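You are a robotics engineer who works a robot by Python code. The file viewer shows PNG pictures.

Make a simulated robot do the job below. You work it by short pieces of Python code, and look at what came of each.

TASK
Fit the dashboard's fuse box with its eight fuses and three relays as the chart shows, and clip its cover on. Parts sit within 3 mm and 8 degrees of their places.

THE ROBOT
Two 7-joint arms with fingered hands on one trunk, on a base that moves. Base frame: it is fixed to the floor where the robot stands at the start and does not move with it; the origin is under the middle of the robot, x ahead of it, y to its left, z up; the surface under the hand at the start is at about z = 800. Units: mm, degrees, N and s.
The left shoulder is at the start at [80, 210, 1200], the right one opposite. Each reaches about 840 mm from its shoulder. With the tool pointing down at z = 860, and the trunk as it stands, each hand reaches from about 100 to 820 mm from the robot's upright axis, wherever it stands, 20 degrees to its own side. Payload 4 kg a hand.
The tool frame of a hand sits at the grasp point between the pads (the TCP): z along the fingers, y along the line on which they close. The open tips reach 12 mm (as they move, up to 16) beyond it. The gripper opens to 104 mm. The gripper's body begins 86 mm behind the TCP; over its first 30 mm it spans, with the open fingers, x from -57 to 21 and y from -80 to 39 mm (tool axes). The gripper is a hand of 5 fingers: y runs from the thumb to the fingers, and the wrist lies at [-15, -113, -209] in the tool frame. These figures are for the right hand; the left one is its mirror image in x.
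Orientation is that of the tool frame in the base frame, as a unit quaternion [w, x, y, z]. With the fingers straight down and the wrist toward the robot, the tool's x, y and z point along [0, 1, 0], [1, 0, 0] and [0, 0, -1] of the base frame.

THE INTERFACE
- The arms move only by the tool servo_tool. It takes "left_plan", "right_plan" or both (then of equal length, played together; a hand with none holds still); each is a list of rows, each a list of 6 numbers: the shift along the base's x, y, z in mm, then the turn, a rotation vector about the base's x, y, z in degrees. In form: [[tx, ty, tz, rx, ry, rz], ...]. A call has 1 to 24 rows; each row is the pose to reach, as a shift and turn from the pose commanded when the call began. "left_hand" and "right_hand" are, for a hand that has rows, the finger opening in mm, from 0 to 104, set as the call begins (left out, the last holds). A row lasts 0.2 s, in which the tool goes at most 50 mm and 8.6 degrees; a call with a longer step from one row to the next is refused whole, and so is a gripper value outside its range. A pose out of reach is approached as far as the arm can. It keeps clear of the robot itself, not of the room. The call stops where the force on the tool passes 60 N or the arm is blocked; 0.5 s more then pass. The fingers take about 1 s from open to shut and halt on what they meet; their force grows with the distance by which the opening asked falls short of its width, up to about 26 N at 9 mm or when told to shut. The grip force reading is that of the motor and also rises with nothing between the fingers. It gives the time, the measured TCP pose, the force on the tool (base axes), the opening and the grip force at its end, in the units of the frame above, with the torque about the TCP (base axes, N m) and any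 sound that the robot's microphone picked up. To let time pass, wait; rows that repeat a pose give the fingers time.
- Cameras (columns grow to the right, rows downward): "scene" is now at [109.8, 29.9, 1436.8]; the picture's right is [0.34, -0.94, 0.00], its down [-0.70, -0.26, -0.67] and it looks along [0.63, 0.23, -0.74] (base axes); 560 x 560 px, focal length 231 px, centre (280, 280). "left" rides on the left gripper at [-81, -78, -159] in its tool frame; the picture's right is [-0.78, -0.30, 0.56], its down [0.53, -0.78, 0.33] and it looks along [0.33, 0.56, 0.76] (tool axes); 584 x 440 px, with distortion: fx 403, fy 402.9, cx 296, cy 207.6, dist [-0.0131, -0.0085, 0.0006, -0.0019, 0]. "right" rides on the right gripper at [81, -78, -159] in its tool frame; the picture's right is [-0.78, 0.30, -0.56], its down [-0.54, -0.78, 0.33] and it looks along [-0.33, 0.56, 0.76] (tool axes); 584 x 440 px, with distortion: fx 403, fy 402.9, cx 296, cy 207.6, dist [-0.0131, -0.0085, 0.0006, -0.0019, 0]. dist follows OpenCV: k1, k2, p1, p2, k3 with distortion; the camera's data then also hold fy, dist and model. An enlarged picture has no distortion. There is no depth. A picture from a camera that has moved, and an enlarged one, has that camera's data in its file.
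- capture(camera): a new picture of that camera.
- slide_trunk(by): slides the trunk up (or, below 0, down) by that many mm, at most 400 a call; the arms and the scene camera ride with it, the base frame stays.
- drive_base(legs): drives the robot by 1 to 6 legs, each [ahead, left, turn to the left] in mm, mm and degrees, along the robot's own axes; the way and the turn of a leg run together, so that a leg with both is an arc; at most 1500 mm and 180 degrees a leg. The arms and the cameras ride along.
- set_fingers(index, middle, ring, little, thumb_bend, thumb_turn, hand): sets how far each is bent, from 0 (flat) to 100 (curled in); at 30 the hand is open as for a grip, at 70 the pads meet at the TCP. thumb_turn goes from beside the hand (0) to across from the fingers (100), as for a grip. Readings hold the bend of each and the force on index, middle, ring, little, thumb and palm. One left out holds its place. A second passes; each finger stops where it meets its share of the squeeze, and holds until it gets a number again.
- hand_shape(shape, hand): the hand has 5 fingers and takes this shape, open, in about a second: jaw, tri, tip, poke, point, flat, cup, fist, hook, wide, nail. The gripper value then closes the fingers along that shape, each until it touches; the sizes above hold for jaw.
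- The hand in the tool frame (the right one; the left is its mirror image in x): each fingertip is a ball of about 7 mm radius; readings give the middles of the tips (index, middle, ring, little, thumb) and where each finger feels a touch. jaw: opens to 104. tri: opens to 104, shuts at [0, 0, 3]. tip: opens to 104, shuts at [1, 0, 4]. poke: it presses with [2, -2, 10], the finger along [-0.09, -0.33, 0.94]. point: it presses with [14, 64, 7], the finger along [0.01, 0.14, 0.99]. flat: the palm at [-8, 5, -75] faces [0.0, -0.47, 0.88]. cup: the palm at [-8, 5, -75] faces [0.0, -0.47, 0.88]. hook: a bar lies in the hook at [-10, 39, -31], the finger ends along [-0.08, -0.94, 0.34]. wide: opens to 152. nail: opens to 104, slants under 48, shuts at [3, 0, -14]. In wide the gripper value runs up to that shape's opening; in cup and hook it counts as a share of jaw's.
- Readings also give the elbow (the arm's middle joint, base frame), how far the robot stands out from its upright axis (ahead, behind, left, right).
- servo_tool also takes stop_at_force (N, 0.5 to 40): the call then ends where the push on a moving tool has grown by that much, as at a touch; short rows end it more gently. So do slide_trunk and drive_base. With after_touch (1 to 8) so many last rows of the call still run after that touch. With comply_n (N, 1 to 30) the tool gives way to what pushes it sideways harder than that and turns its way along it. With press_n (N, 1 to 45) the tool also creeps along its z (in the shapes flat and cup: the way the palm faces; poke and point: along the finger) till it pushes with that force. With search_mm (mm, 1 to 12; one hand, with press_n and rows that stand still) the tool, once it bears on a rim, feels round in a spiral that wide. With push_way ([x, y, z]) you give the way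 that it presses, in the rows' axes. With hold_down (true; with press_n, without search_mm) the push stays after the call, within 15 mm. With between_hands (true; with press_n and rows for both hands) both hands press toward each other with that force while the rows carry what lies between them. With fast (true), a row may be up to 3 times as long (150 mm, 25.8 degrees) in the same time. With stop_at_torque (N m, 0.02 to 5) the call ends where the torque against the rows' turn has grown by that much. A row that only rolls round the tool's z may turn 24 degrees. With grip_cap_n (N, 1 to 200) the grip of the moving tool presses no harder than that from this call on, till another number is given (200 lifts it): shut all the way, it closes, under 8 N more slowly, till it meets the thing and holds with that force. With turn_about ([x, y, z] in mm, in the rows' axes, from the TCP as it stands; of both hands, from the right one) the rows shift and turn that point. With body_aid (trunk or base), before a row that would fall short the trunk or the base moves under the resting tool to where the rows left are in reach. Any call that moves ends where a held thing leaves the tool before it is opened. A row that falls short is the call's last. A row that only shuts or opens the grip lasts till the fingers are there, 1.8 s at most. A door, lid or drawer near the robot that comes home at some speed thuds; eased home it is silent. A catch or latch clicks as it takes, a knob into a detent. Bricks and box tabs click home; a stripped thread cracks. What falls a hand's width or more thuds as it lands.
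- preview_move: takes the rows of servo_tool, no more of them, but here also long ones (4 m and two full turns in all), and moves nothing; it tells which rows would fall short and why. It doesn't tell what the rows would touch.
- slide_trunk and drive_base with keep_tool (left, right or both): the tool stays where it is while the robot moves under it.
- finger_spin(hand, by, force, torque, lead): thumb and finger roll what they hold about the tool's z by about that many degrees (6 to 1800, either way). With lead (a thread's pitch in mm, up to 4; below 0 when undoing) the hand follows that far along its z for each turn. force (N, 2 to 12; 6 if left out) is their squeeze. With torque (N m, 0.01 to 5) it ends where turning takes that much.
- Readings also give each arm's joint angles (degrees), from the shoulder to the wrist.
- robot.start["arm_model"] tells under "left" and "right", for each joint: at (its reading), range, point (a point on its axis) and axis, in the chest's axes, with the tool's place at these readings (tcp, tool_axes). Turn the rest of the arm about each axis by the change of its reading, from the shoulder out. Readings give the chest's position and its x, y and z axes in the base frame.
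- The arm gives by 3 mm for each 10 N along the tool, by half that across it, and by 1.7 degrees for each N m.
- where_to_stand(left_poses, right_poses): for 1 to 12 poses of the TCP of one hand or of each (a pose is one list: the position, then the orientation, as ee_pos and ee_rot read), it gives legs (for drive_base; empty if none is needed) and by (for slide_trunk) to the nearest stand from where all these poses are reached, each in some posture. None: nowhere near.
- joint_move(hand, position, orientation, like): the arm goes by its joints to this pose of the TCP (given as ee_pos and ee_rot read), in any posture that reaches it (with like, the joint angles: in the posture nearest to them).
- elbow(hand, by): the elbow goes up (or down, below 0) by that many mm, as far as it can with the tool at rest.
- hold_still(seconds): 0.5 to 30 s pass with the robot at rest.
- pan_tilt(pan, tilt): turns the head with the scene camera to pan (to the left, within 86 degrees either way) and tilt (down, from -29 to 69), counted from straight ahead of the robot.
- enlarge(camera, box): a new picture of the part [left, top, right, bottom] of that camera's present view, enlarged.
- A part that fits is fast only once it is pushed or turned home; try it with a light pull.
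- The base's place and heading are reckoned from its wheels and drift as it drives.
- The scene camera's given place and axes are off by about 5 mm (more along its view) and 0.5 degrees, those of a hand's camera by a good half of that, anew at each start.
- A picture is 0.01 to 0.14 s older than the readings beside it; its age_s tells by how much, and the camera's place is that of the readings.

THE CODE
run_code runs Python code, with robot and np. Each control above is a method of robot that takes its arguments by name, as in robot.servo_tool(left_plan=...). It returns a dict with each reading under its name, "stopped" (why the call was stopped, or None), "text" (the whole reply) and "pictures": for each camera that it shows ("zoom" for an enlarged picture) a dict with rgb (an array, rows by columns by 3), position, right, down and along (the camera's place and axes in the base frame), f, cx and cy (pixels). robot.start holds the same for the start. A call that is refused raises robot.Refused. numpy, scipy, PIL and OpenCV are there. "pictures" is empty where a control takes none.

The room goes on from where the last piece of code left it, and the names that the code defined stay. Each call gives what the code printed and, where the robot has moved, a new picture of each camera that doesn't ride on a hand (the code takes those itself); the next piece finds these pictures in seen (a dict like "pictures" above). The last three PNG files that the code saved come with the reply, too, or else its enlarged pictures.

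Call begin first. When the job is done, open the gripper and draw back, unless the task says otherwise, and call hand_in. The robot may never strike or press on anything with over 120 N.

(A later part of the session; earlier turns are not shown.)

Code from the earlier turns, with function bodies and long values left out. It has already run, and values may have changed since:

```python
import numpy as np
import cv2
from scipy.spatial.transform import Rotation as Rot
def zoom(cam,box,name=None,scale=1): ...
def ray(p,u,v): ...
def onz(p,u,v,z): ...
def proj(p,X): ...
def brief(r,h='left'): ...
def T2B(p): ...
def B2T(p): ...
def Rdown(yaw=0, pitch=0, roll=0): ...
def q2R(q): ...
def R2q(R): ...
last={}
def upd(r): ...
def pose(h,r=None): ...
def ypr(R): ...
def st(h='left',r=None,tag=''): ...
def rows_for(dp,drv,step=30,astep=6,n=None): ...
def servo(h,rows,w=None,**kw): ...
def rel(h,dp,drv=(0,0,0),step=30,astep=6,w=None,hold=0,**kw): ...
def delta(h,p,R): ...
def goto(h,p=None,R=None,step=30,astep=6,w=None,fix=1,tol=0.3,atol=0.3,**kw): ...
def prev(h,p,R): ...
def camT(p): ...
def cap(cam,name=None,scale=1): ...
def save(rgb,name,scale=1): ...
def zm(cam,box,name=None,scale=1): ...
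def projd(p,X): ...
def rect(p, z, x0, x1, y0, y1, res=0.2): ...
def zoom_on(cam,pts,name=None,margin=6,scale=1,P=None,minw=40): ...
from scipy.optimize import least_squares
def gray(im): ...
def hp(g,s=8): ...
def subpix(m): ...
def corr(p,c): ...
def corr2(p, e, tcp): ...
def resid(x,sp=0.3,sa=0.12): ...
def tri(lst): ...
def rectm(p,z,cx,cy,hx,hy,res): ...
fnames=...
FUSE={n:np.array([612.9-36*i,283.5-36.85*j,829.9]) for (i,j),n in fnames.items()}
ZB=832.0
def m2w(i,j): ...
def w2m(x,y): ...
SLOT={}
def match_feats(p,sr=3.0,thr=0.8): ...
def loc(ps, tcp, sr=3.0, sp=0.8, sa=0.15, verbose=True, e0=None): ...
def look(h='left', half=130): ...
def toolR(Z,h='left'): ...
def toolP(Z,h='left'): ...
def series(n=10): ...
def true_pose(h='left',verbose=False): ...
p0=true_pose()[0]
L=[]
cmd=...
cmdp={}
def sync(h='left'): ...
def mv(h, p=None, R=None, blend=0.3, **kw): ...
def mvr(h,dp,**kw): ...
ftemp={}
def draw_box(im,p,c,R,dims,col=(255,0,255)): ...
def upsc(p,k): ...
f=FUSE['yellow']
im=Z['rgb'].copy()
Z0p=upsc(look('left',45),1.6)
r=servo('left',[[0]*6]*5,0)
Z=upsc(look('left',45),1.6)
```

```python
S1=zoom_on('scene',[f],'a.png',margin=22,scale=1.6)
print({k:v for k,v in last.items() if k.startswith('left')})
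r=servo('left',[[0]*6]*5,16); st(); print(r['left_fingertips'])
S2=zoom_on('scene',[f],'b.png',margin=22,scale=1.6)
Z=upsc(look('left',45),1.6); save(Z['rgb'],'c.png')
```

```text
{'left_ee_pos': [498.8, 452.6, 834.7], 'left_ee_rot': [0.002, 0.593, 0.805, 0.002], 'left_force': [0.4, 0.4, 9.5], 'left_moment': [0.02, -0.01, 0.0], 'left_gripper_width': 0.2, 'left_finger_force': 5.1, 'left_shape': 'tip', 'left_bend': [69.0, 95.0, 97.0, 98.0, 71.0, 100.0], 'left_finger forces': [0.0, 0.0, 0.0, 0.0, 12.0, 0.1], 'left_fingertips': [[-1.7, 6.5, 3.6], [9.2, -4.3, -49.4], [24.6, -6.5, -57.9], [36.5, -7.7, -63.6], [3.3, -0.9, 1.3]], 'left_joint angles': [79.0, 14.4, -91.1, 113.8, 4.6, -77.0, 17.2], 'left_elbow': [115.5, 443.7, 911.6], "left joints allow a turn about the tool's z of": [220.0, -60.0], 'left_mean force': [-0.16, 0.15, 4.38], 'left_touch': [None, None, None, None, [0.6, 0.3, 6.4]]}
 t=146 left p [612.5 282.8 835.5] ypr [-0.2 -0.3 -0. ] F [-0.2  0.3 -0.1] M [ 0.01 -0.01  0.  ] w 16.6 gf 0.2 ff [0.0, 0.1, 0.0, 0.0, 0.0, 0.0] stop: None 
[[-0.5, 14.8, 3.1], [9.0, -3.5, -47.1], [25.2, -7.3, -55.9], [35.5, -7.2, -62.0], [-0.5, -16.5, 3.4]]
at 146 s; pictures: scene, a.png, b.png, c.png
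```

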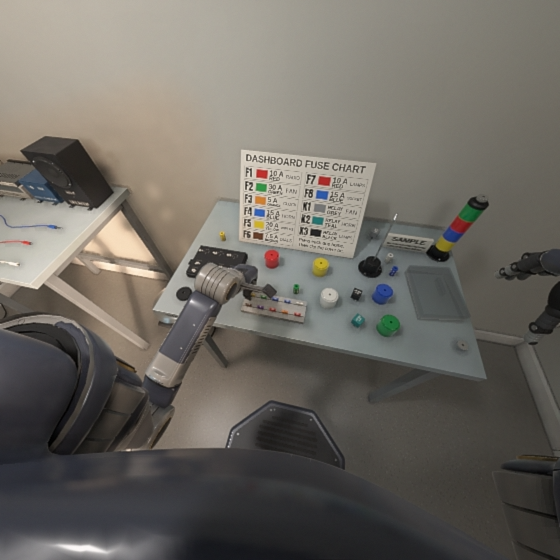

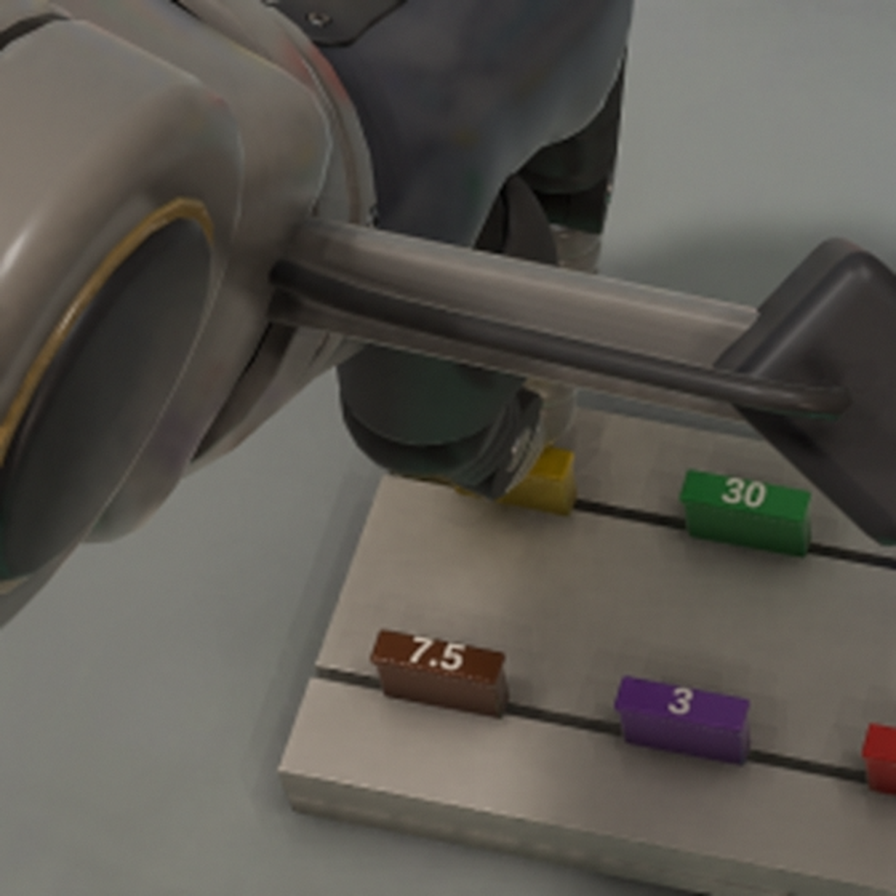

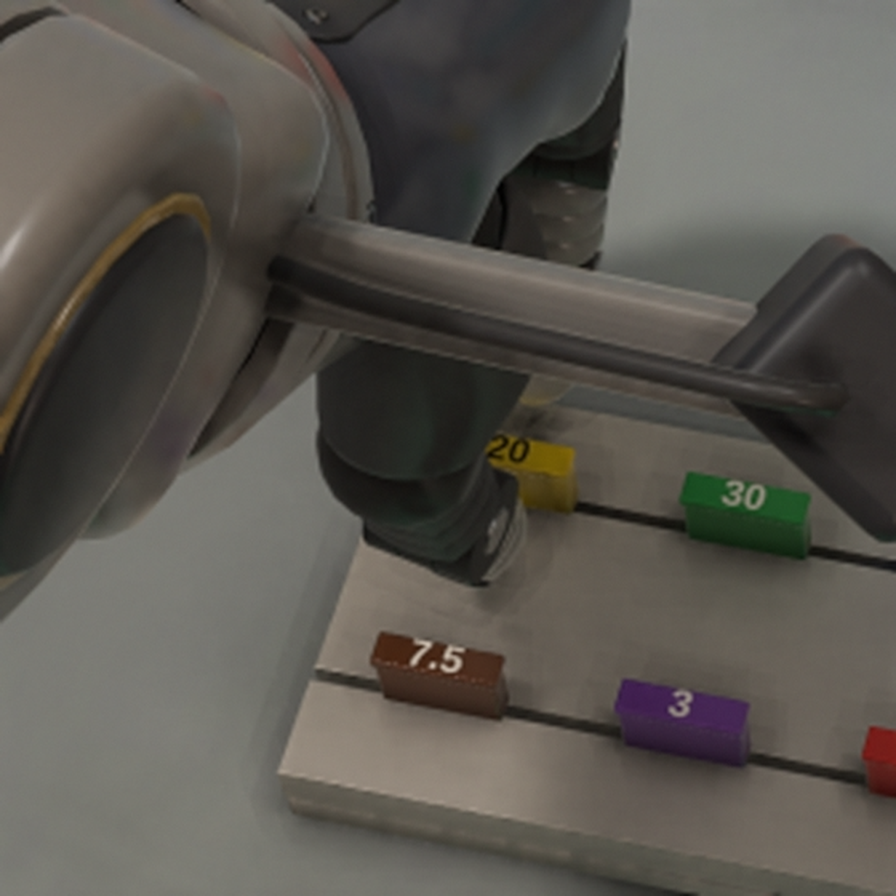

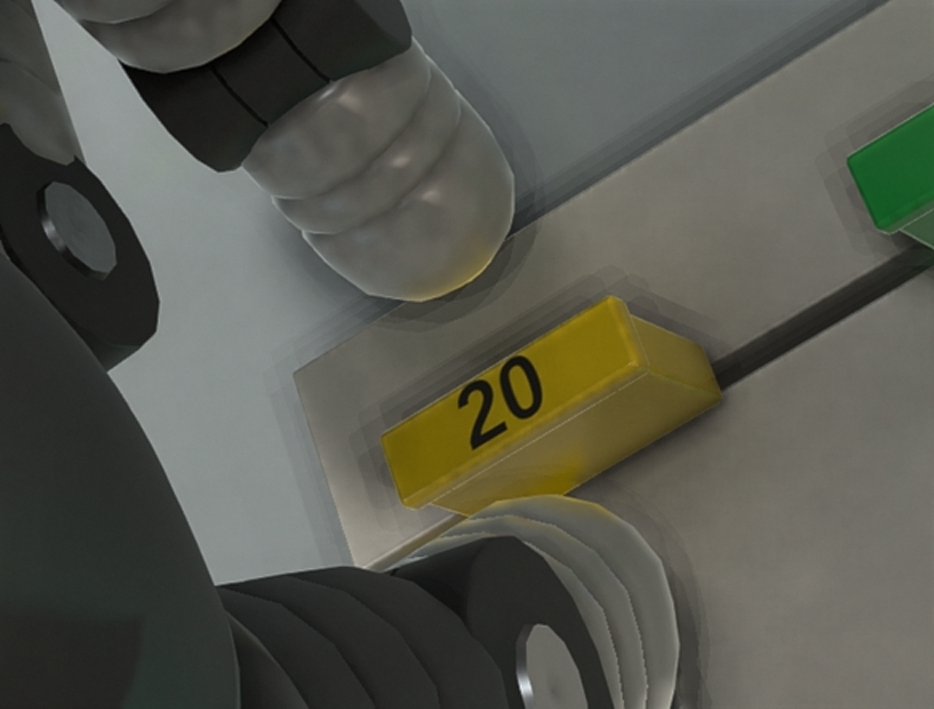

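```python
sync('left')
RP=Rdown(0,-4)
r=servo('left',[[0]*6]*3,12)
mv('left',[612.0,283.7,832],RP,step=3); st(); print(last['left_fingertips'])
r=mvr('left',[0,0,-8],step=0.4,stop_at_force=2.0); st(); print(r.get('left_touch'),r['left_fingertips'])
r=upd(robot.hold_still(seconds=0.7)); st(); print(r.get('left_touch'),r.get('left_mean force'))
Z=upsc(look('left',45),1.6); save(Z['rgb'],'c.png'); print(toolP(Z))
```

```text
t=148 left p [610.  285.  829.1] ypr [ 0.7 -3.6 -0.1] F [-0.3 -0.   1.6] M [0.03 0.03 0.  ] w 12.2 gf 0.2 ff [0.0, 0.0, 0.0, 0.0, 2.0, 0.0] stop: None 
[[-0.7, 13.1, 3.7], [9.2, -4.1, -46.4], [25.2, -7.3, -55.9], [37.0, -7.5, -61.9], [0.0, -13.6, 2.8]]
STOPPED stopped in row 5 (left hand): the force on the tool changed by as much as was asked; the commanded pose now lies on the row's line, as far along as the tool got
 t=149 left p [610.1 284.7 829.4] ypr [ 0.4 -3.5 -0.1] F [ 0.4 -0.   2.2] M [0.04 0.05 0.01] w 12.1 gf 0.1 ff [0.0, 0.1, 0.0, 0.0, 2.6, 0.1] stop: stopped in row 5 (left hand): the force on the tool changed by as much as was asked; the commanded pose now lies on the row's line, as far along as the tool got 
[None, None, None, None, [-3.3, -16.7, 12.3]] [[-0.7, 13.1, 3.7], [9.2, -4.1, -46.4], [25.2, -7.3, -55.9], [37.0, -7.5, -61.9], [0.6, -13.5, 3.5]]
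 t=150 left p [610.1 284.7 829.3] ypr [ 0.4 -3.5 -0.1] F [1.  0.2 2.5] M [-0.02  0.03  0.03] w 12.1 gf 0.2 ff [0.0, 0.1, 0.1, 0.0, 2.3, 0.0] stop: None 
[None, None, None, None, [-3.4, -17.4, 12.2]] [0.64, 0.19, 2.64]
[610.62699063 284.57647225 827.31965561]
at 150 s; pictures: scene, c.png
```

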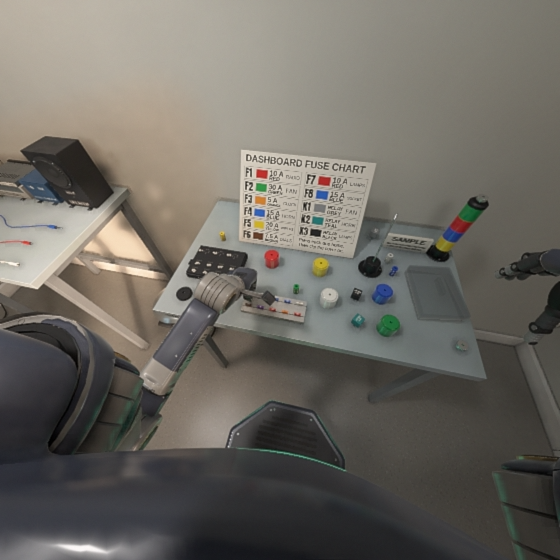

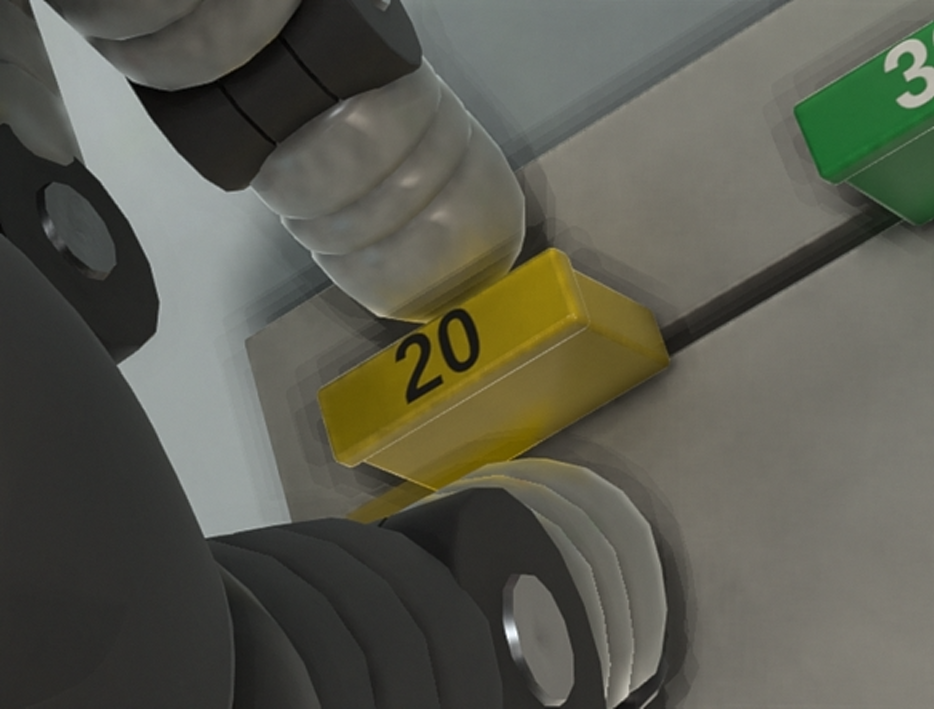

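```python
sync('left')
mv('left',cmdp['left'][0]+[1.6,-0.6,0.6],Rdown(0,-1),blend=0); st()
Z=upsc(look('left',45),1.6); save(Z['rgb'],'a.png'); print(toolP(Z))
r=servo('left',[[0]*6]*6,0,grip_cap_n=6); st(); print(r['left_fingertips'],r.get('left_touch'))
Z=upsc(look('left',45),1.6); save(Z['rgb'],'b.png'); print(toolP(Z))
```

```text
t=151 left p [612.2 283.2 827.6] ypr [-0.4 -1.3 -0. ] F [ 0.3 -0.5  0. ] M [0.   0.01 0.01] w 12.4 gf 0.0 ff [0.1, 0.0, 0.1, 0.0, 0.1, 0.0] stop: None 
[614.70130256 282.95257415 827.90775676]
 t=153 left p [612.4 283.4 828. ] ypr [-0.5 -1.5  0.1] F [-0.4  0.1  0.3] M [-0.04  0.01 -0.02] w 0.0 gf 5.5 ff [6.0, 0.0, 0.0, 0.0, 6.3, 0.0] stop: None 
[[-1.9, 7.0, 4.8], [8.5, -3.2, -56.2], [25.2, -7.0, -63.9], [36.5, -6.2, -69.4], [-0.3, -8.4, 3.0]] [[-0.7, 2.4, 2.6], None, None, None, [0.2, -3.0, 2.5]]
[614.9425549  283.12831044 828.19385271]
at 153 s; pictures: scene, a.png, b.png
```

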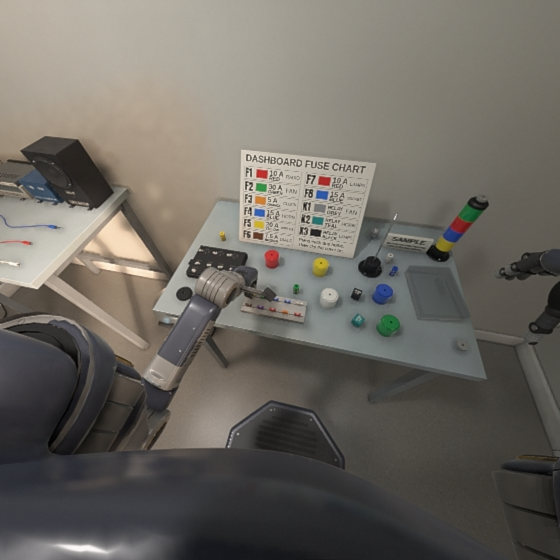

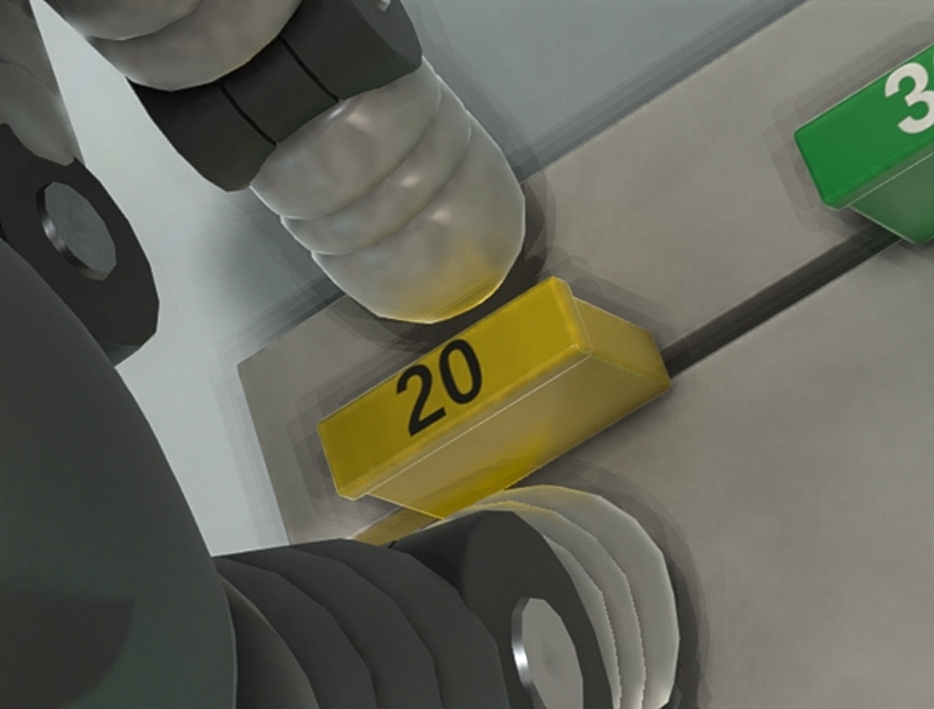

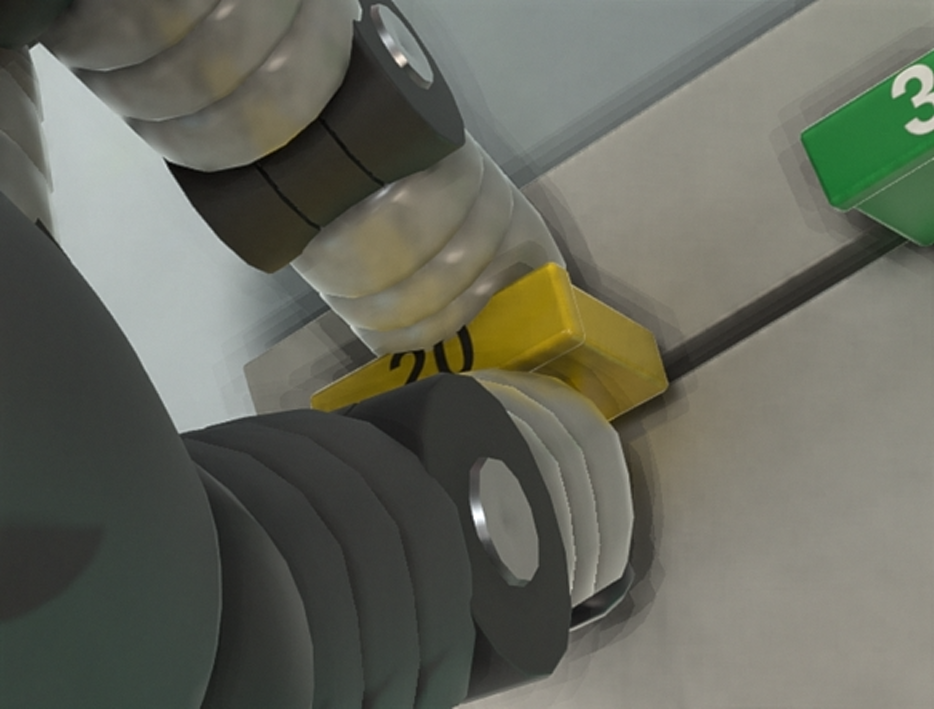

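```python
r=mvr('left',[0,0,12],step=2); st(); print(r['left_fingertips'],r.get('left_touch'))
r=mvr('left',[0,0,40],step=10); st(); print(r['left_fingertips'],r.get('left_touch'))
Z=upsc(look('left',40),1.6); save(Z['rgb'],'a.png')
RH=np.array([[0,0,1],[1,0,0],[0,1,0.]]).T   # columns x,y,z : x up, y ahead, z left
print(np.linalg.det(RH))
print(prev('right',[520,100,950],RH))
```

```text
t=154 left p [613.4 284.1 839.4] ypr [-0.5 -1.5  0.1] F [-0.4 -0.5 -0.2] M [ 0.02  0.02 -0.01] w 0.1 gf 6.1 ff [5.8, 0.1, 0.1, 0.1, 6.0, 0.0] stop: None 
[[-1.9, 7.0, 4.8], [8.6, -1.0, -57.4], [25.3, -4.3, -64.8], [37.2, -5.8, -69.5], [0.7, -7.0, 2.7]] [[-1.1, 3.4, 2.4], None, None, None, [0.1, -2.4, 3.4]]
 t=155 left p [612.8 283.3 879.9] ypr [-0.4 -1.4  0. ] F [ 0.1  0.2 -0.7] M [-0.02 -0.    0.02] w 0.1 gf 5.9 ff [6.0, 0.0, 0.1, 0.0, 6.0, 0.1] stop: None 
[[-1.9, 7.0, 4.8], [8.6, -1.0, -57.4], [25.3, -4.3, -64.8], [37.2, -5.8, -69.5], [0.7, -7.0, 2.7]] [[-1.4, 2.5, 3.2], None, None, None, [-1.9, -2.2, 2.6]]
1.0
every row is in reach
right fingertips at the last pose, as now bent (base frame): [[521.0, 272.0, 956.0], [522.0, 273.0, 939.0], [523.0, 269.0, 922.0], [527.0, 250.0, 907.0], [410.0, 236.0, 950.0]]
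at 155 s; pictures: scene, a.png
```

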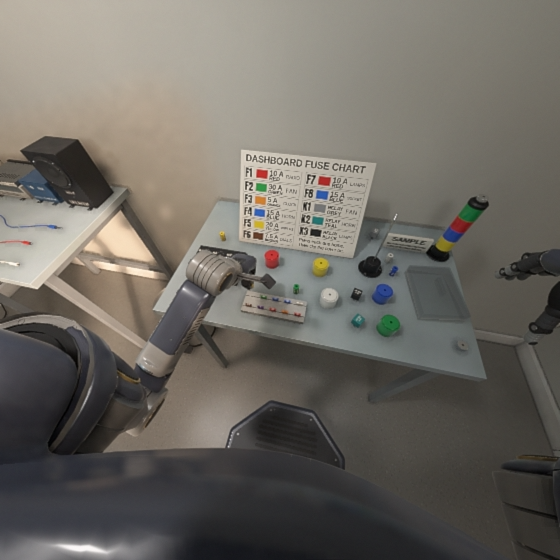

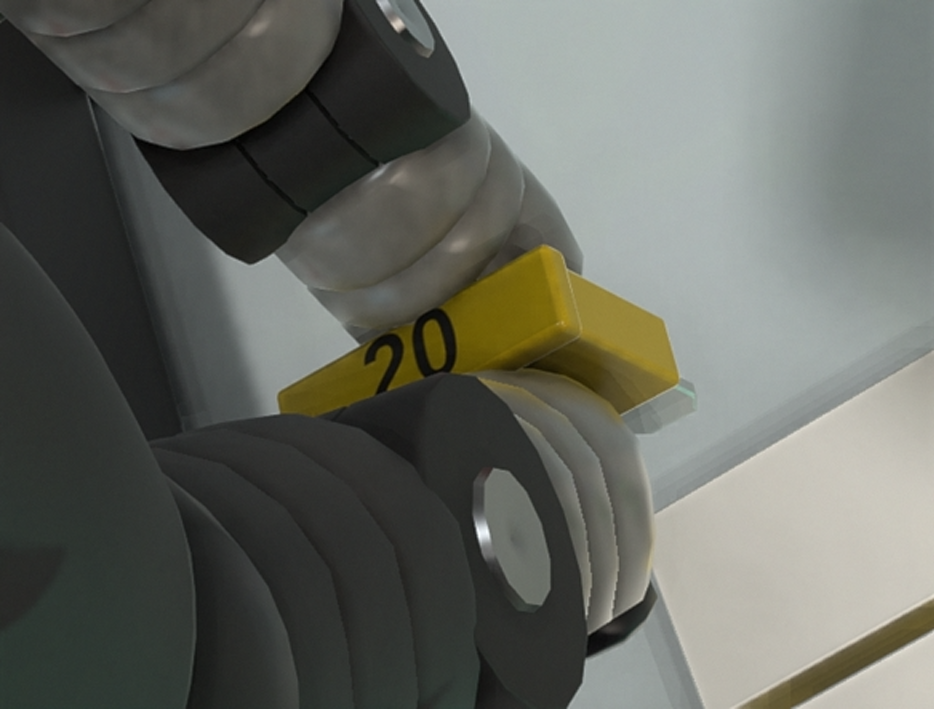

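```python
mv('left',[671,495,885],step=20); st()
sync('right')
mv('right',[500,-100,1050],Rdown(),step=30)
mv('right',[520,80,980],RH,step=30); st('right')
mv('right',[540,150,940],RH,step=20); st('right')
print(last['right_joint angles'],B2T(last['right_elbow']))
P=cap('right','a.png',1.6)
```

```text
t=159 left p [671.4 492.4 882.8] ypr [-0.3 -1.6 -0.1] F [-0.5 -0.5  0.9] M [-0.02 -0.   -0.01] w 0.0 gf 5.4 ff [6.1, 0.0, 0.1, 0.0, 6.0, 0.1] stop: None 
 t=164 right p [520.9  80.9 981.9] ypr [-0.1  0.5 90.1] F [-0.4 -0.3 -0.3] M [-0.02  0.01 -0.04] w 103.5 gf 0.0 ff [0.0, 0.1, 0.1, 0.0, 0.0, 0.1] stop: None 
 t=165 right p [538.4 150.3 939.1] ypr [-0.2  0.  90.2] F [0.3 1.6 0.3] M [-0.03 -0.    0.  ] w 103.5 gf 0.0 ff [0.1, 0.0, 0.0, 0.1, 0.0, 0.0] stop: None 
[102.0, 29.2, -142.3, 105.8, 142.5, -13.7, -35.6] [ 202.56896305 -262.17334954  946.6       ]
at 165 s; pictures: scene, a.png
```

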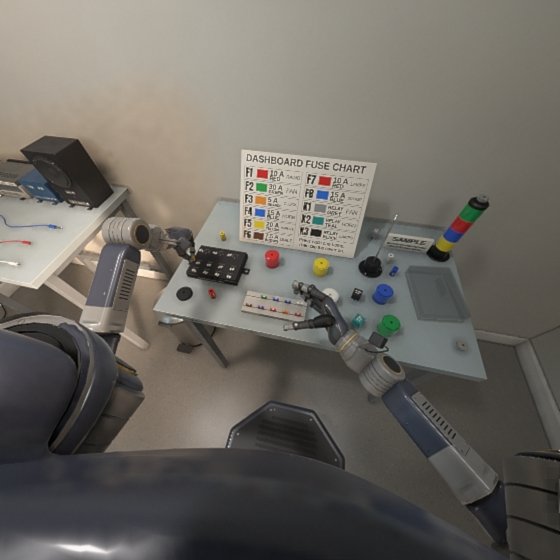

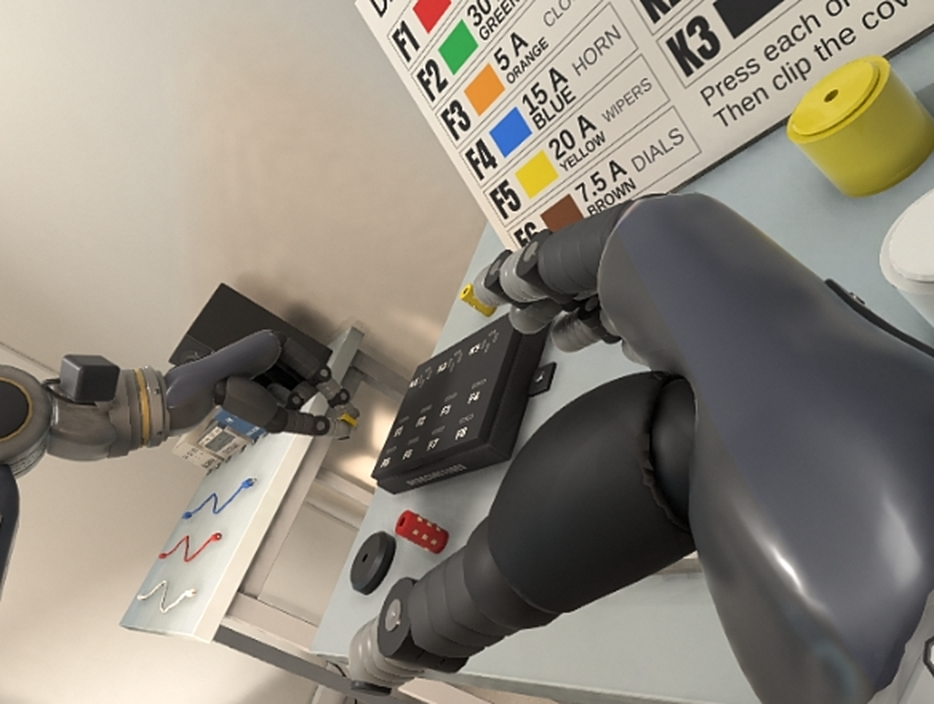

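```python
CR=np.zeros(6)
def upright(p,c,half=25,N=800,up=(0,0,1)):
    a=np.asarray(c,float)-p['position']; D=np.linalg.norm(a); a/=D
    rgt=np.cross(a,up); rgt/=np.linalg.norm(rgt); dn=np.cross(a,rgt)
    f=N/2/half*D
    q=dict(position=p['position'],along=a,right=rgt,down=dn,f=f,cx=N/2,cy=N/2)
    u=(np.arange(N)+0.5-N/2)/f
    X=p['position']+D*(a+u[None,:,None]*rgt+u[:,None,None]*dn)
    uv=(projd(p,X)-0.5).astype(np.float32)
    q['rgb']=cv2.remap(p['rgb'],uv[...,0],uv[...,1],cv2.INTER_CUBIC)
    return q
def rzoom(c,half=25,P=None):
    P=P or cap('right'); uv=projd(corr(P,CR),c); D=np.linalg.norm(np.asarray(c)-P['position']); s=max(half/D*403*1.2,30)
    H,W=440,584
    l=np.clip(uv[0]-s*4/3,0,W-s*8/3); t=np.clip(uv[1]-s,0,H-2*s)
    return corr(zm('right',[l,t,l+s*8/3,t+2*s]),CR)
mv('right',[585,240,935],RH,step=20); st('right')
mv('left',[671,494.5,857],Rdown(0,-1.5),step=6); st()
upd(robot.hold_still(seconds=1))
ZR=rzoom(SLOT['F5']+[0,0,12]); U=upright(ZR,SLOT['F5']+[0,0,12]); save(U['rgb'],'a.png')
p,R,e=true_pose(verbose=True); print(p,ypr(R))
Z=upsc(corr2(look('left',40),e,p-e[:3]),1.6); save(Z['rgb'],'b.png')
ZRw=rzoom([700,440,832],80)
save(rect(ZRw,ZB,640,780,340,530,0.2),'c.png')
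```

```text
t=167 right p [586.1 239.2 934.9] ypr [ 0.1  0.1 90.1] F [-0.6  0.2  0.2] M [-0.01  0.   -0.02] w 103.5 gf 0.0 ff [0.0, 0.0, 0.0, 0.0, 0.1, 0.1] stop: None 
 t=169 left p [670.7 493.6 854.9] ypr [ 0.  -1.2  0.1] F [ 0.1 -0.1  0. ] M [0.02 0.03 0.01] w 0.0 gf 5.6 ff [6.3, 0.0, 0.0, 0.0, 6.2, 0.1] stop: None 
loc n 22 e [ 0.16 -0.03 -0.22 -0.01  0.03  0.11] rms 0.009
[670.72789476 494.33433254 854.71592322] [ 0.02173946 -1.1843872   0.10702051]
at 170 s; pictures: scene, a.png, b.png, c.png
```

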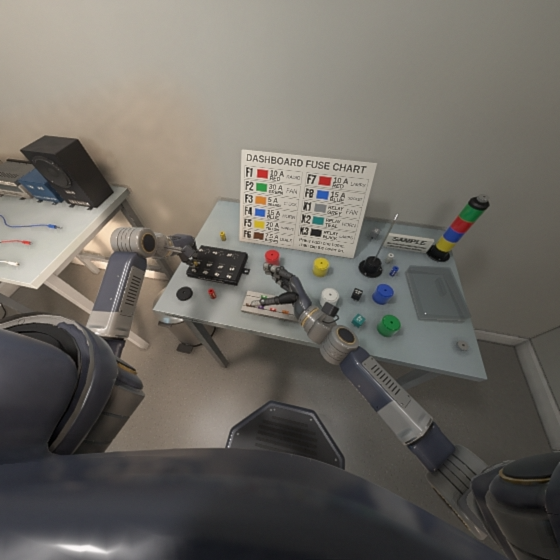

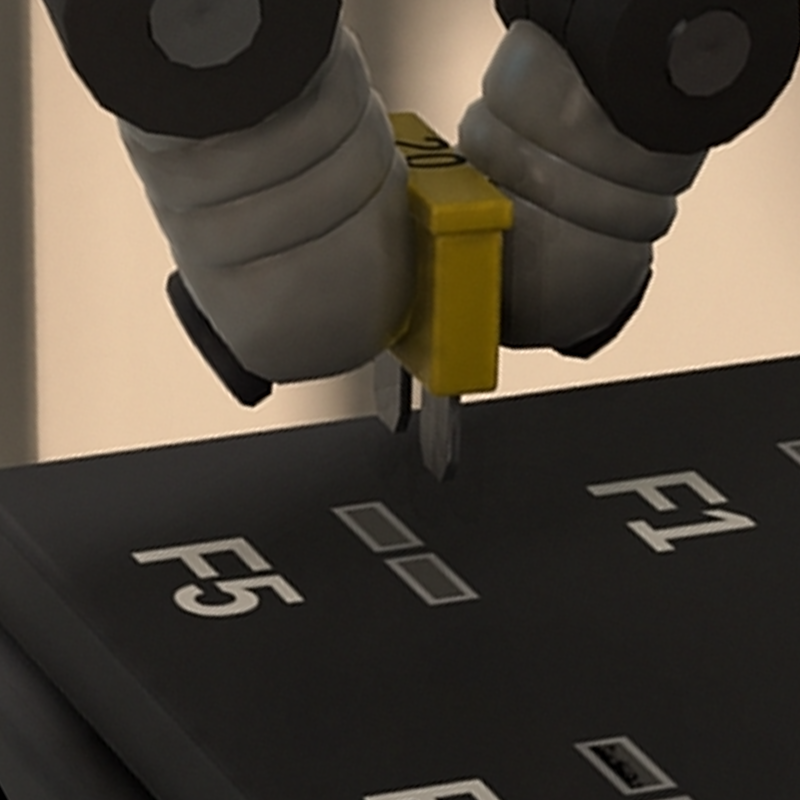

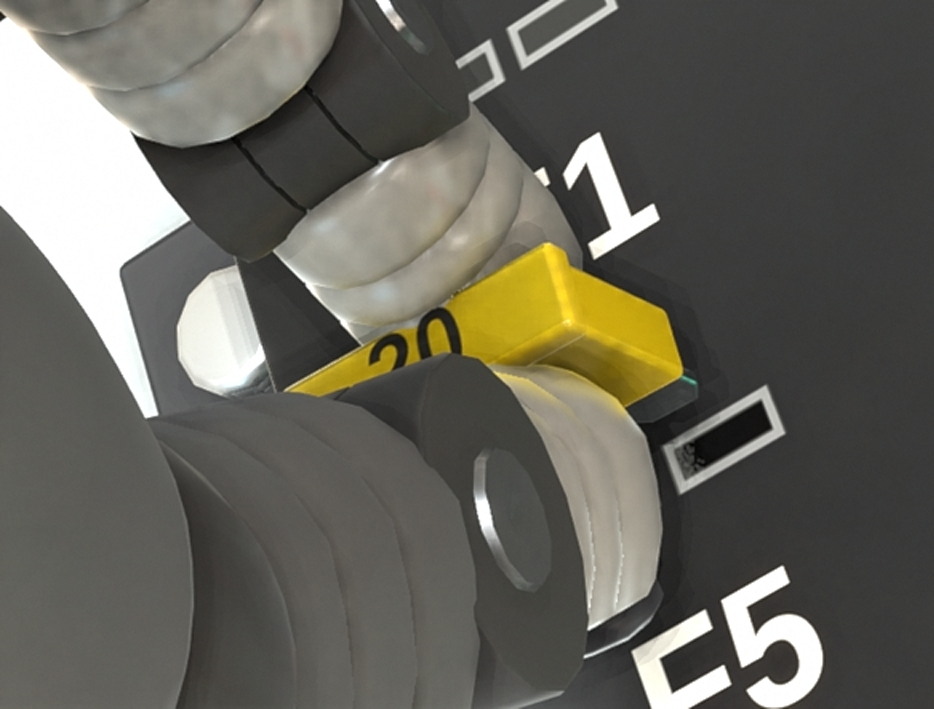

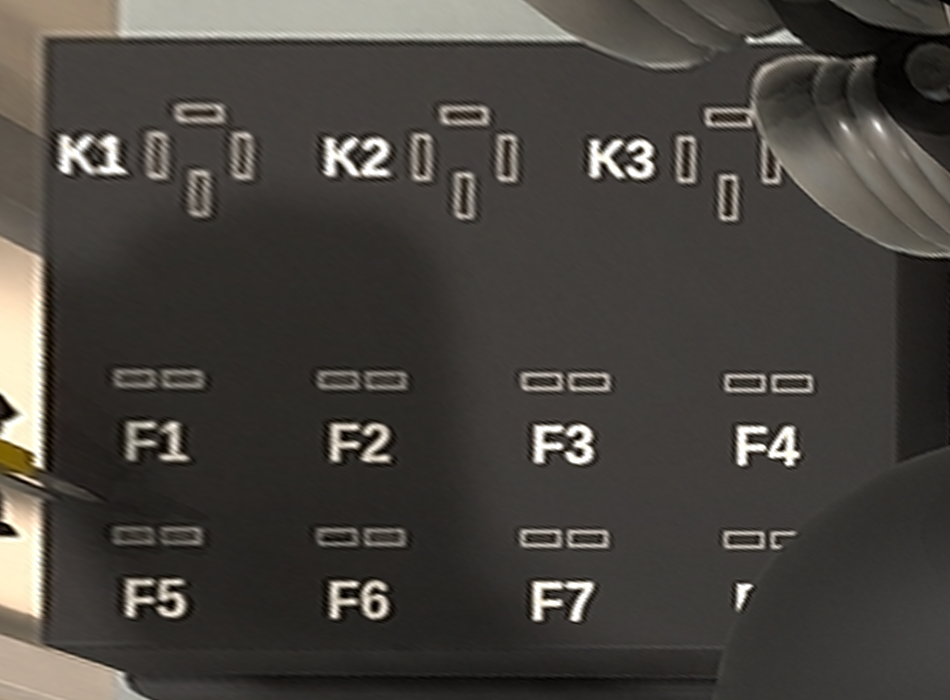

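```python
pr=np.array([700,440,832.])
eR=loc([ZRw],pr,sr=5,sp=3,sa=0.4); eR=loc([ZRw,ZR],pr,sr=2,sp=3,sa=0.4,e0=eR)
Uc=corr2(U,eR,pr)
for n,(a,b_) in dict(topBR=((513,199),(549,241)),topFR=((429,206),(569,320)),headFRb=((431,233),(584,336)),botBR=((497,389),(665,308)),botFR=((433,394),(683,378))).items():
    X,er=tri([(Uc,a),(Z,b_)]); print(n,X.round(2),er)
FL=dict(hw=19.1,ht=5.1,hh=1.8,bw=18.2,bt=4.0,H=12.4,bl=6.5)
```

```text
loc n 34 e [ 0.57  1.53 -2.15 -0.13  0.    0.35] rms 0.031
loc n 41 e [ 0.59  1.57 -2.19 -0.14 -0.02  0.35] rms 0.045
topBR [674.06 484.33 858.62] [0.04 0.04]
topFR [669.01 484.74 858.8 ] [0.21 0.21]
headFRb [669.04 485.12 856.82] [0.05 0.05]
botBR [673.27 484.61 846.35] [0.02 0.02]
botFR [669.12 485.07 846.38] [0.11 0.11]
at 170 s; pictures: none, as the robot has not moved
```

```python
from scipy.ndimage import map_coordinates, gaussian_filter1d
FL=dict(hw=19.1,ht=5.1,hh=1.9,bw=18.4,bt=4.2,H=12.4,bl=6.5)
# fuse frame: origin at middle of body bottom, x thin, y long, z up
def fedges(view):
    a,b,h,H,c,d=FL['ht']/2,FL['hw']/2,FL['hh'],FL['H'],FL['bt']/2,FL['bw']/2
    E=[((a,-b+.6,H),(a,-4,H),8),((a,-b,H-.4),(a,-b,H-h+.3),2),((c,-d,H-h-2.2),(c,-d,.6),10),((c-.5,-d,0),(-c+.5,-d,0),6),((-c,-d+.6,0),(-c,-d+3.5,0),5)]
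    if view=='left': E+=[((a,5,H),(a,b-1.5,H),6)]
    else: E+=[((a,5.5,H),(a,b-.7,H),3)]
    P=[];T=[]
    for p,q,n in E:
        p=np.array(p,float);q=np.array(q,float)
        for s_ in np.linspace(0,1,n): P.append(p+(q-p)*s_); T.append((q-p)/np.linalg.norm(q-p))
    return np.array(P),np.array(T)
CHR=dict(yellow=(.52,.43,.05),green=(.12,.62,.26),blue=(.12,.27,.61),brown=(.52,.29,.19),red=(.72,.14,.14),orange=(.6,.32,.08))
def samp(im,uv):
    return np.stack([map_coordinates(im[...,k].astype(np.float32),[uv[...,1]-.5,uv[...,0]-.5],order=1,mode='nearest') for k in range(3)],-1)
def fuse_fit(cams,c0,R0,color,ranges=(2.5,1.2,0.6,0.4)):
    ch=np.array(CHR[color.rstrip('12')])-1/3
    c,R=np.array(c0,float),R0.copy()
    for rg in ranges:
        data=[]
        for view,p in cams:
            P,T=fedges(view); X=P@R.T+c; uv=projd(p,X); t2=projd(p,X+0.1*T@R.T)-uv
            n=np.stack([t2[:,1],-t2[:,0]],1); n/=np.linalg.norm(n,axis=1)[:,None]
            cen=projd(p,R@np.array([0,-3,6.])+c); n*=np.sign(((uv-cen)*n).sum(1))[:,None]
            k=p['f']/((c-p['position'])@p['along'])
            ts=np.arange(-rg-.5,rg+.5,0.05)
            col=gaussian_filter1d(samp(p['rgb'],uv[:,None]+n[:,None]*ts[None,:,None]*k),1.2,axis=1)
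            fz=np.clip(((col+2)/(col+2).sum(-1,keepdims=True)-1/3)@ch/(ch@ch),0,1)
            g=np.linalg.norm(np.gradient(col,axis=1),axis=-1)
            dz=np.zeros_like(fz); dz[:,7:-7]=np.clip(fz[:,:-14]-fz[:,14:],0,1)
            sc=np.sqrt(g)*dz**2; j=sc.argmax(1); ii=np.arange(len(j))
            ok=(dz[ii,j]>0.25)&(np.abs(ts[j])<=rg)
            data.append((p,P[ok],(uv+n*ts[j][:,None]*k)[ok],n[ok],k))
        def f(x):
            R2=Rot.from_rotvec(np.radians(x[3:])).as_matrix()@R
            return np.concatenate([((projd(p,P@R2.T+c+x[:3])-uv)*n).sum(1)/k/0.08 for p,P,uv,n,k in data]+[x[:3]/3,x[3:]/(3*rg)])
        so=least_squares(f,np.zeros(6),loss='cauchy',f_scale=max(1,2*rg))
        c=c+so.x[:3]; R=Rot.from_rotvec(np.radians(so.x[3:])).as_matrix()@R
    res=so.fun[:-6]*0.08
    return c,R,([len(d[1]) for d in data],int((np.abs(res)<0.15).sum()),np.sqrt(np.median(res**2)).round(3)),data
def draw_fuse(p,c,R,slot=None):
    im=p['rgb'].copy()
    draw_box(im,p,c+R@[0,0,FL['H']-FL['hh']/2],R,(FL['ht'],FL['hw'],FL['hh']))
    draw_box(im,p,c+R@[0,0,(FL['H']-FL['hh'])/2],R,(FL['bt'],FL['bw'],FL['H']-FL['hh']))
    for s_ in(-1,1):
        draw_box(im,p,c+R@[0,4.6*s_,-FL['bl']/2],R,(0.7,5.2,FL['bl']),(0,255,255))
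        if slot is not None: draw_box(im,p,slot+[0,4.6*s_,0],np.eye(3),(2,6.5,0),(0,255,0))
    return im
def eul(R): return Rot.from_matrix(R).as_euler('ZYX',degrees=True)
c,Rf,q,data=fuse_fit([('left',Z),('right',Uc)],[671.2,494,846.4],np.eye(3),'yellow')
print(c,eul(Rf),q,'tip',c+Rf@[0,0,-6.5]-SLOT['F5'])
save(draw_fuse(Uc,c,Rf,SLOT['F5']),'a.png'); save(draw_fuse(Z,c,Rf,SLOT['F5']),'b.png')
```

```text
[671.80228566 494.1047513  845.92966576] [-3.12877758  1.22023415 -0.7675523 ] ([37, 33], 64, np.float64(0.044)) tip [ 0.43933118 -0.82463798  7.4317229 ]
at 170 s; pictures: a.png, b.png
```

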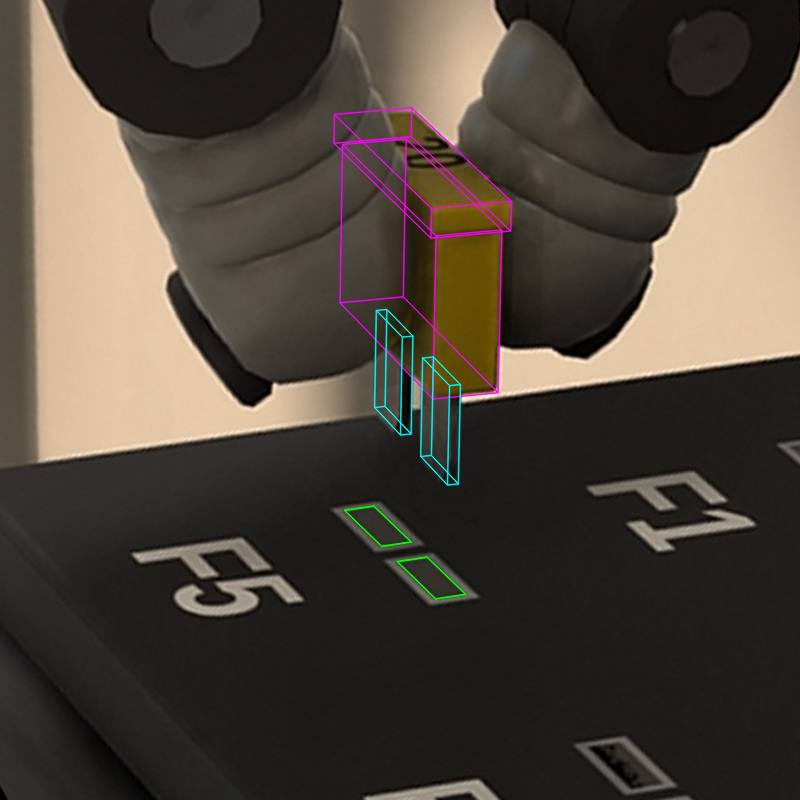

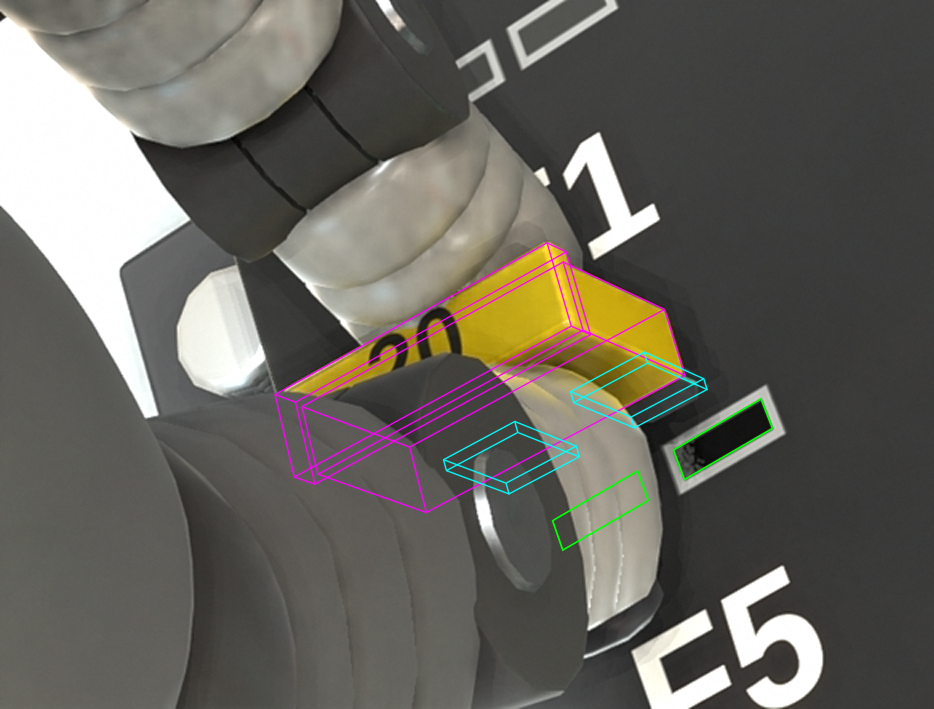

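```python
G=dict(eR=eR.copy(),inhand=None)
def both(c0):
    Zw=look('left',130); p=toolP(Zw); Zn=look('left',40)
    e=loc([Zw,Zn],p,verbose=False,sp=1.5,sa=0.3)
    Zn=corr2(Zn,e,p); pt=toolP(Zn); Rt=toolR(Zn)
    P=cap('right'); ZRw=rzoom([700,440,832],75,P); ZR=rzoom(c0,25,P)
    e2=loc([ZRw],pr,sr=5,sp=2,sa=0.3,verbose=False,e0=G['eR']); e2=loc([ZRw,ZR],pr,sr=1.5,sp=2,sa=0.3,verbose=False,e0=e2); G['eR']=e2
    return upsc(Zn,1.4),upright(corr2(ZR,e2,pr),c0),pt,Rt
def measure(color,slot,show=False):
    p,R=pose('left'); ci,Ri=G['inhand']
    Zl,U,pt,Rt=both(p+R@ci+[0,0,3])
    c,Rf,q,_=fuse_fit([('left',Zl),('right',U)],pt+Rt@ci,Rt@Ri,color)
    G['inhand']=(Rt.T@(c-pt),Rt.T@Rf); tip=c+Rf@[0,0,-6.5]-SLOT[slot]
    G.update(c=c,Rf=Rf,pt=pt,Rt=Rt,tip=tip,q=q,Zl=Zl,U=U)
    print(' tip',tip.round(2),'eul',eul(Rf).round(1),q,'inhand',G['inhand'][0].round(2),'tcp',pt.round(1))
    if show: showfit(slot,show)
    return tip,Rf
def showfit(slot,name='a.png'):
    a=draw_fuse(G['U'],G['c'],G['Rf'],SLOT[slot]); b=draw_fuse(G['Zl'],G['c'],G['Rf'],SLOT[slot])
    save(np.hstack([cv2.resize(a,(620,620),interpolation=cv2.INTER_AREA),b[:620,150:770]]),name)
def correct(slot,h,gain=1.0,rot=True,**kw):
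    Rc=G['Rf'].T if rot else np.eye(3)
    tipw=G['tip']+SLOT[slot]
    pnew=SLOT[slot]+[0,0,h]-Rc@(tipw-G['pt'])
    dp=pnew-G['pt']; dp[:2]*=gain
    r=rel('left',dp,Rot.from_matrix(Rc).as_rotvec(degrees=True),step=2,astep=2,**kw)
    sync('left'); return r
pt=toolP(Z);Rt=toolR(Z); G['inhand']=(Rt.T@(c-pt),Rt.T@Rf)
measure('yellow','F5')
correct('F5',3.5); measure('yellow','F5')
correct('F5',1.5,0.7,False); measure('yellow','F5',show='a.png'); st()
```

```text
tip [ 0.45 -0.84  7.49] eul [-3.1  1.2 -0.9] ([37, 34], 68, np.float64(0.048)) inhand [-0.26  0.9   8.81] tcp [670.7 494.3 854.8]
 tip [0.31 0.22 4.7 ] eul [-0.1  0.3  0.3] ([37, 34], 65, np.float64(0.049)) inhand [-0.29  0.91  8.78] tcp [670.3 495.1 851.9]
 tip [ 0.22 -0.13  1.2 ] eul [-0.1  1.   0.4] ([37, 34], 68, np.float64(0.049)) inhand [-0.29  0.71  8.64] tcp [670.5 494.7 848.3]
 t=172 left p [671.8 494.5 847.6] ypr [ 3.1 -2.2  1.1] F [-0.3 -0.3  0.6] M [0.01 0.01 0.02] w 0.0 gf 6.0 ff [6.1, 0.0, 0.1, 0.1, 6.4, 0.1] stop: None
at 172 s; pictures: scene, a.png
```

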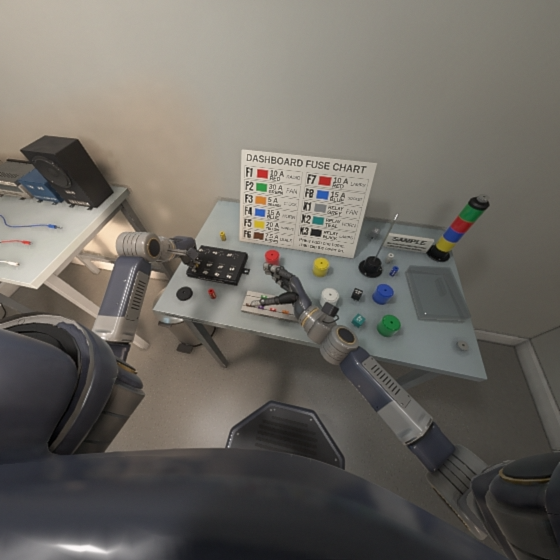

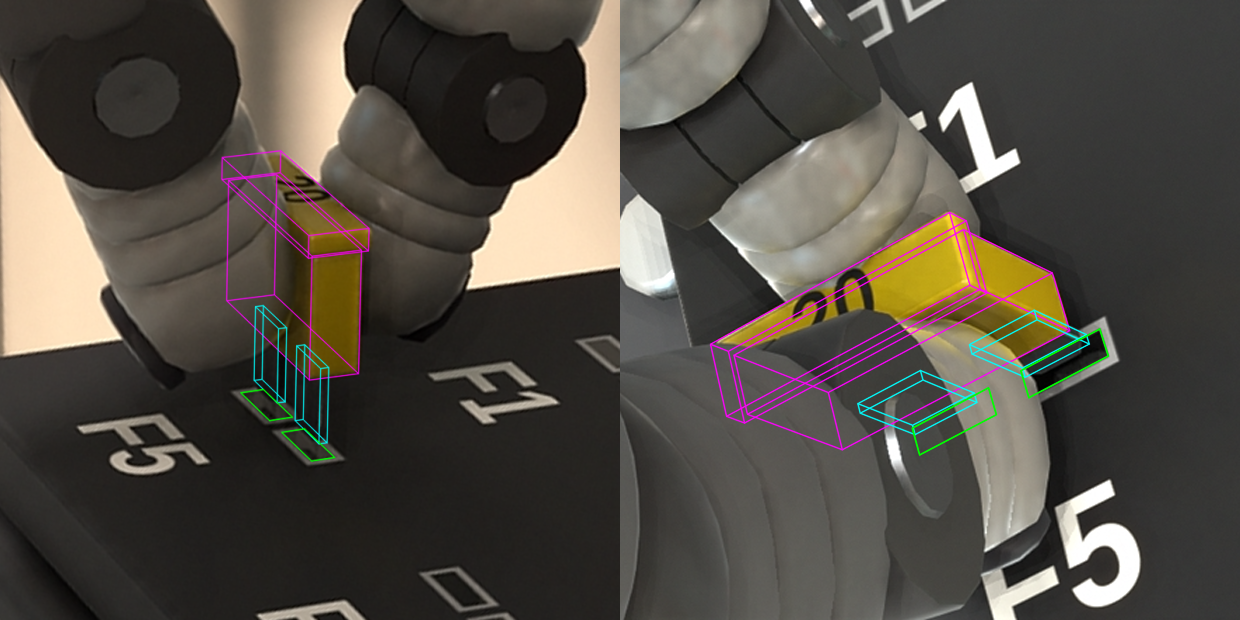

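```python
r=rel('left',[0,0,-3],step=0.75,stop_at_force=3); st(); measure('yellow','F5')
if not r['stopped']:
    r=rel('left',[0,0,-3],step=0.6,stop_at_force=3); st(); print(r.get('left_touch')); measure('yellow','F5')
showfit('F5')
```

```text
t=173 left p [669.7 494.6 846.9] ypr [ 3.  -2.2  1.1] F [ 0.  -0.6  1.9] M [ 0.01 -0.03  0.03] w 0.0 gf 6.1 ff [6.3, 0.0, 0.0, 0.0, 6.7, 0.0] stop: None 
 tip [ 0.2  -0.22 -0.12] eul [-0.1  1.1 -0.7] ([37, 34], 71, np.float64(0.048)) inhand [-0.45  0.74  8.34] tcp [670.5 494.9 846.7]
 t=174 left p [669.8 494.3 845.7] ypr [ 3.  -2.3  1.1] F [0.5 0.5 4. ] M [ 0.01 -0.03 -0.02] w 0.0 gf 5.4 ff [6.8, 0.0, 0.0, 0.1, 6.6, 0.0] stop: None 
[[-1.7, 3.5, 3.8], None, None, None, [-1.2, -1.9, 3.3]]
 tip [ 0.19 -0.22 -1.14] eul [-0.1  0.   0.1] ([37, 34], 70, np.float64(0.048)) inhand [-0.55  1.27  7.69] tcp [669.8 494.9 845. ]
at 174 s; pictures: scene, a.png
```

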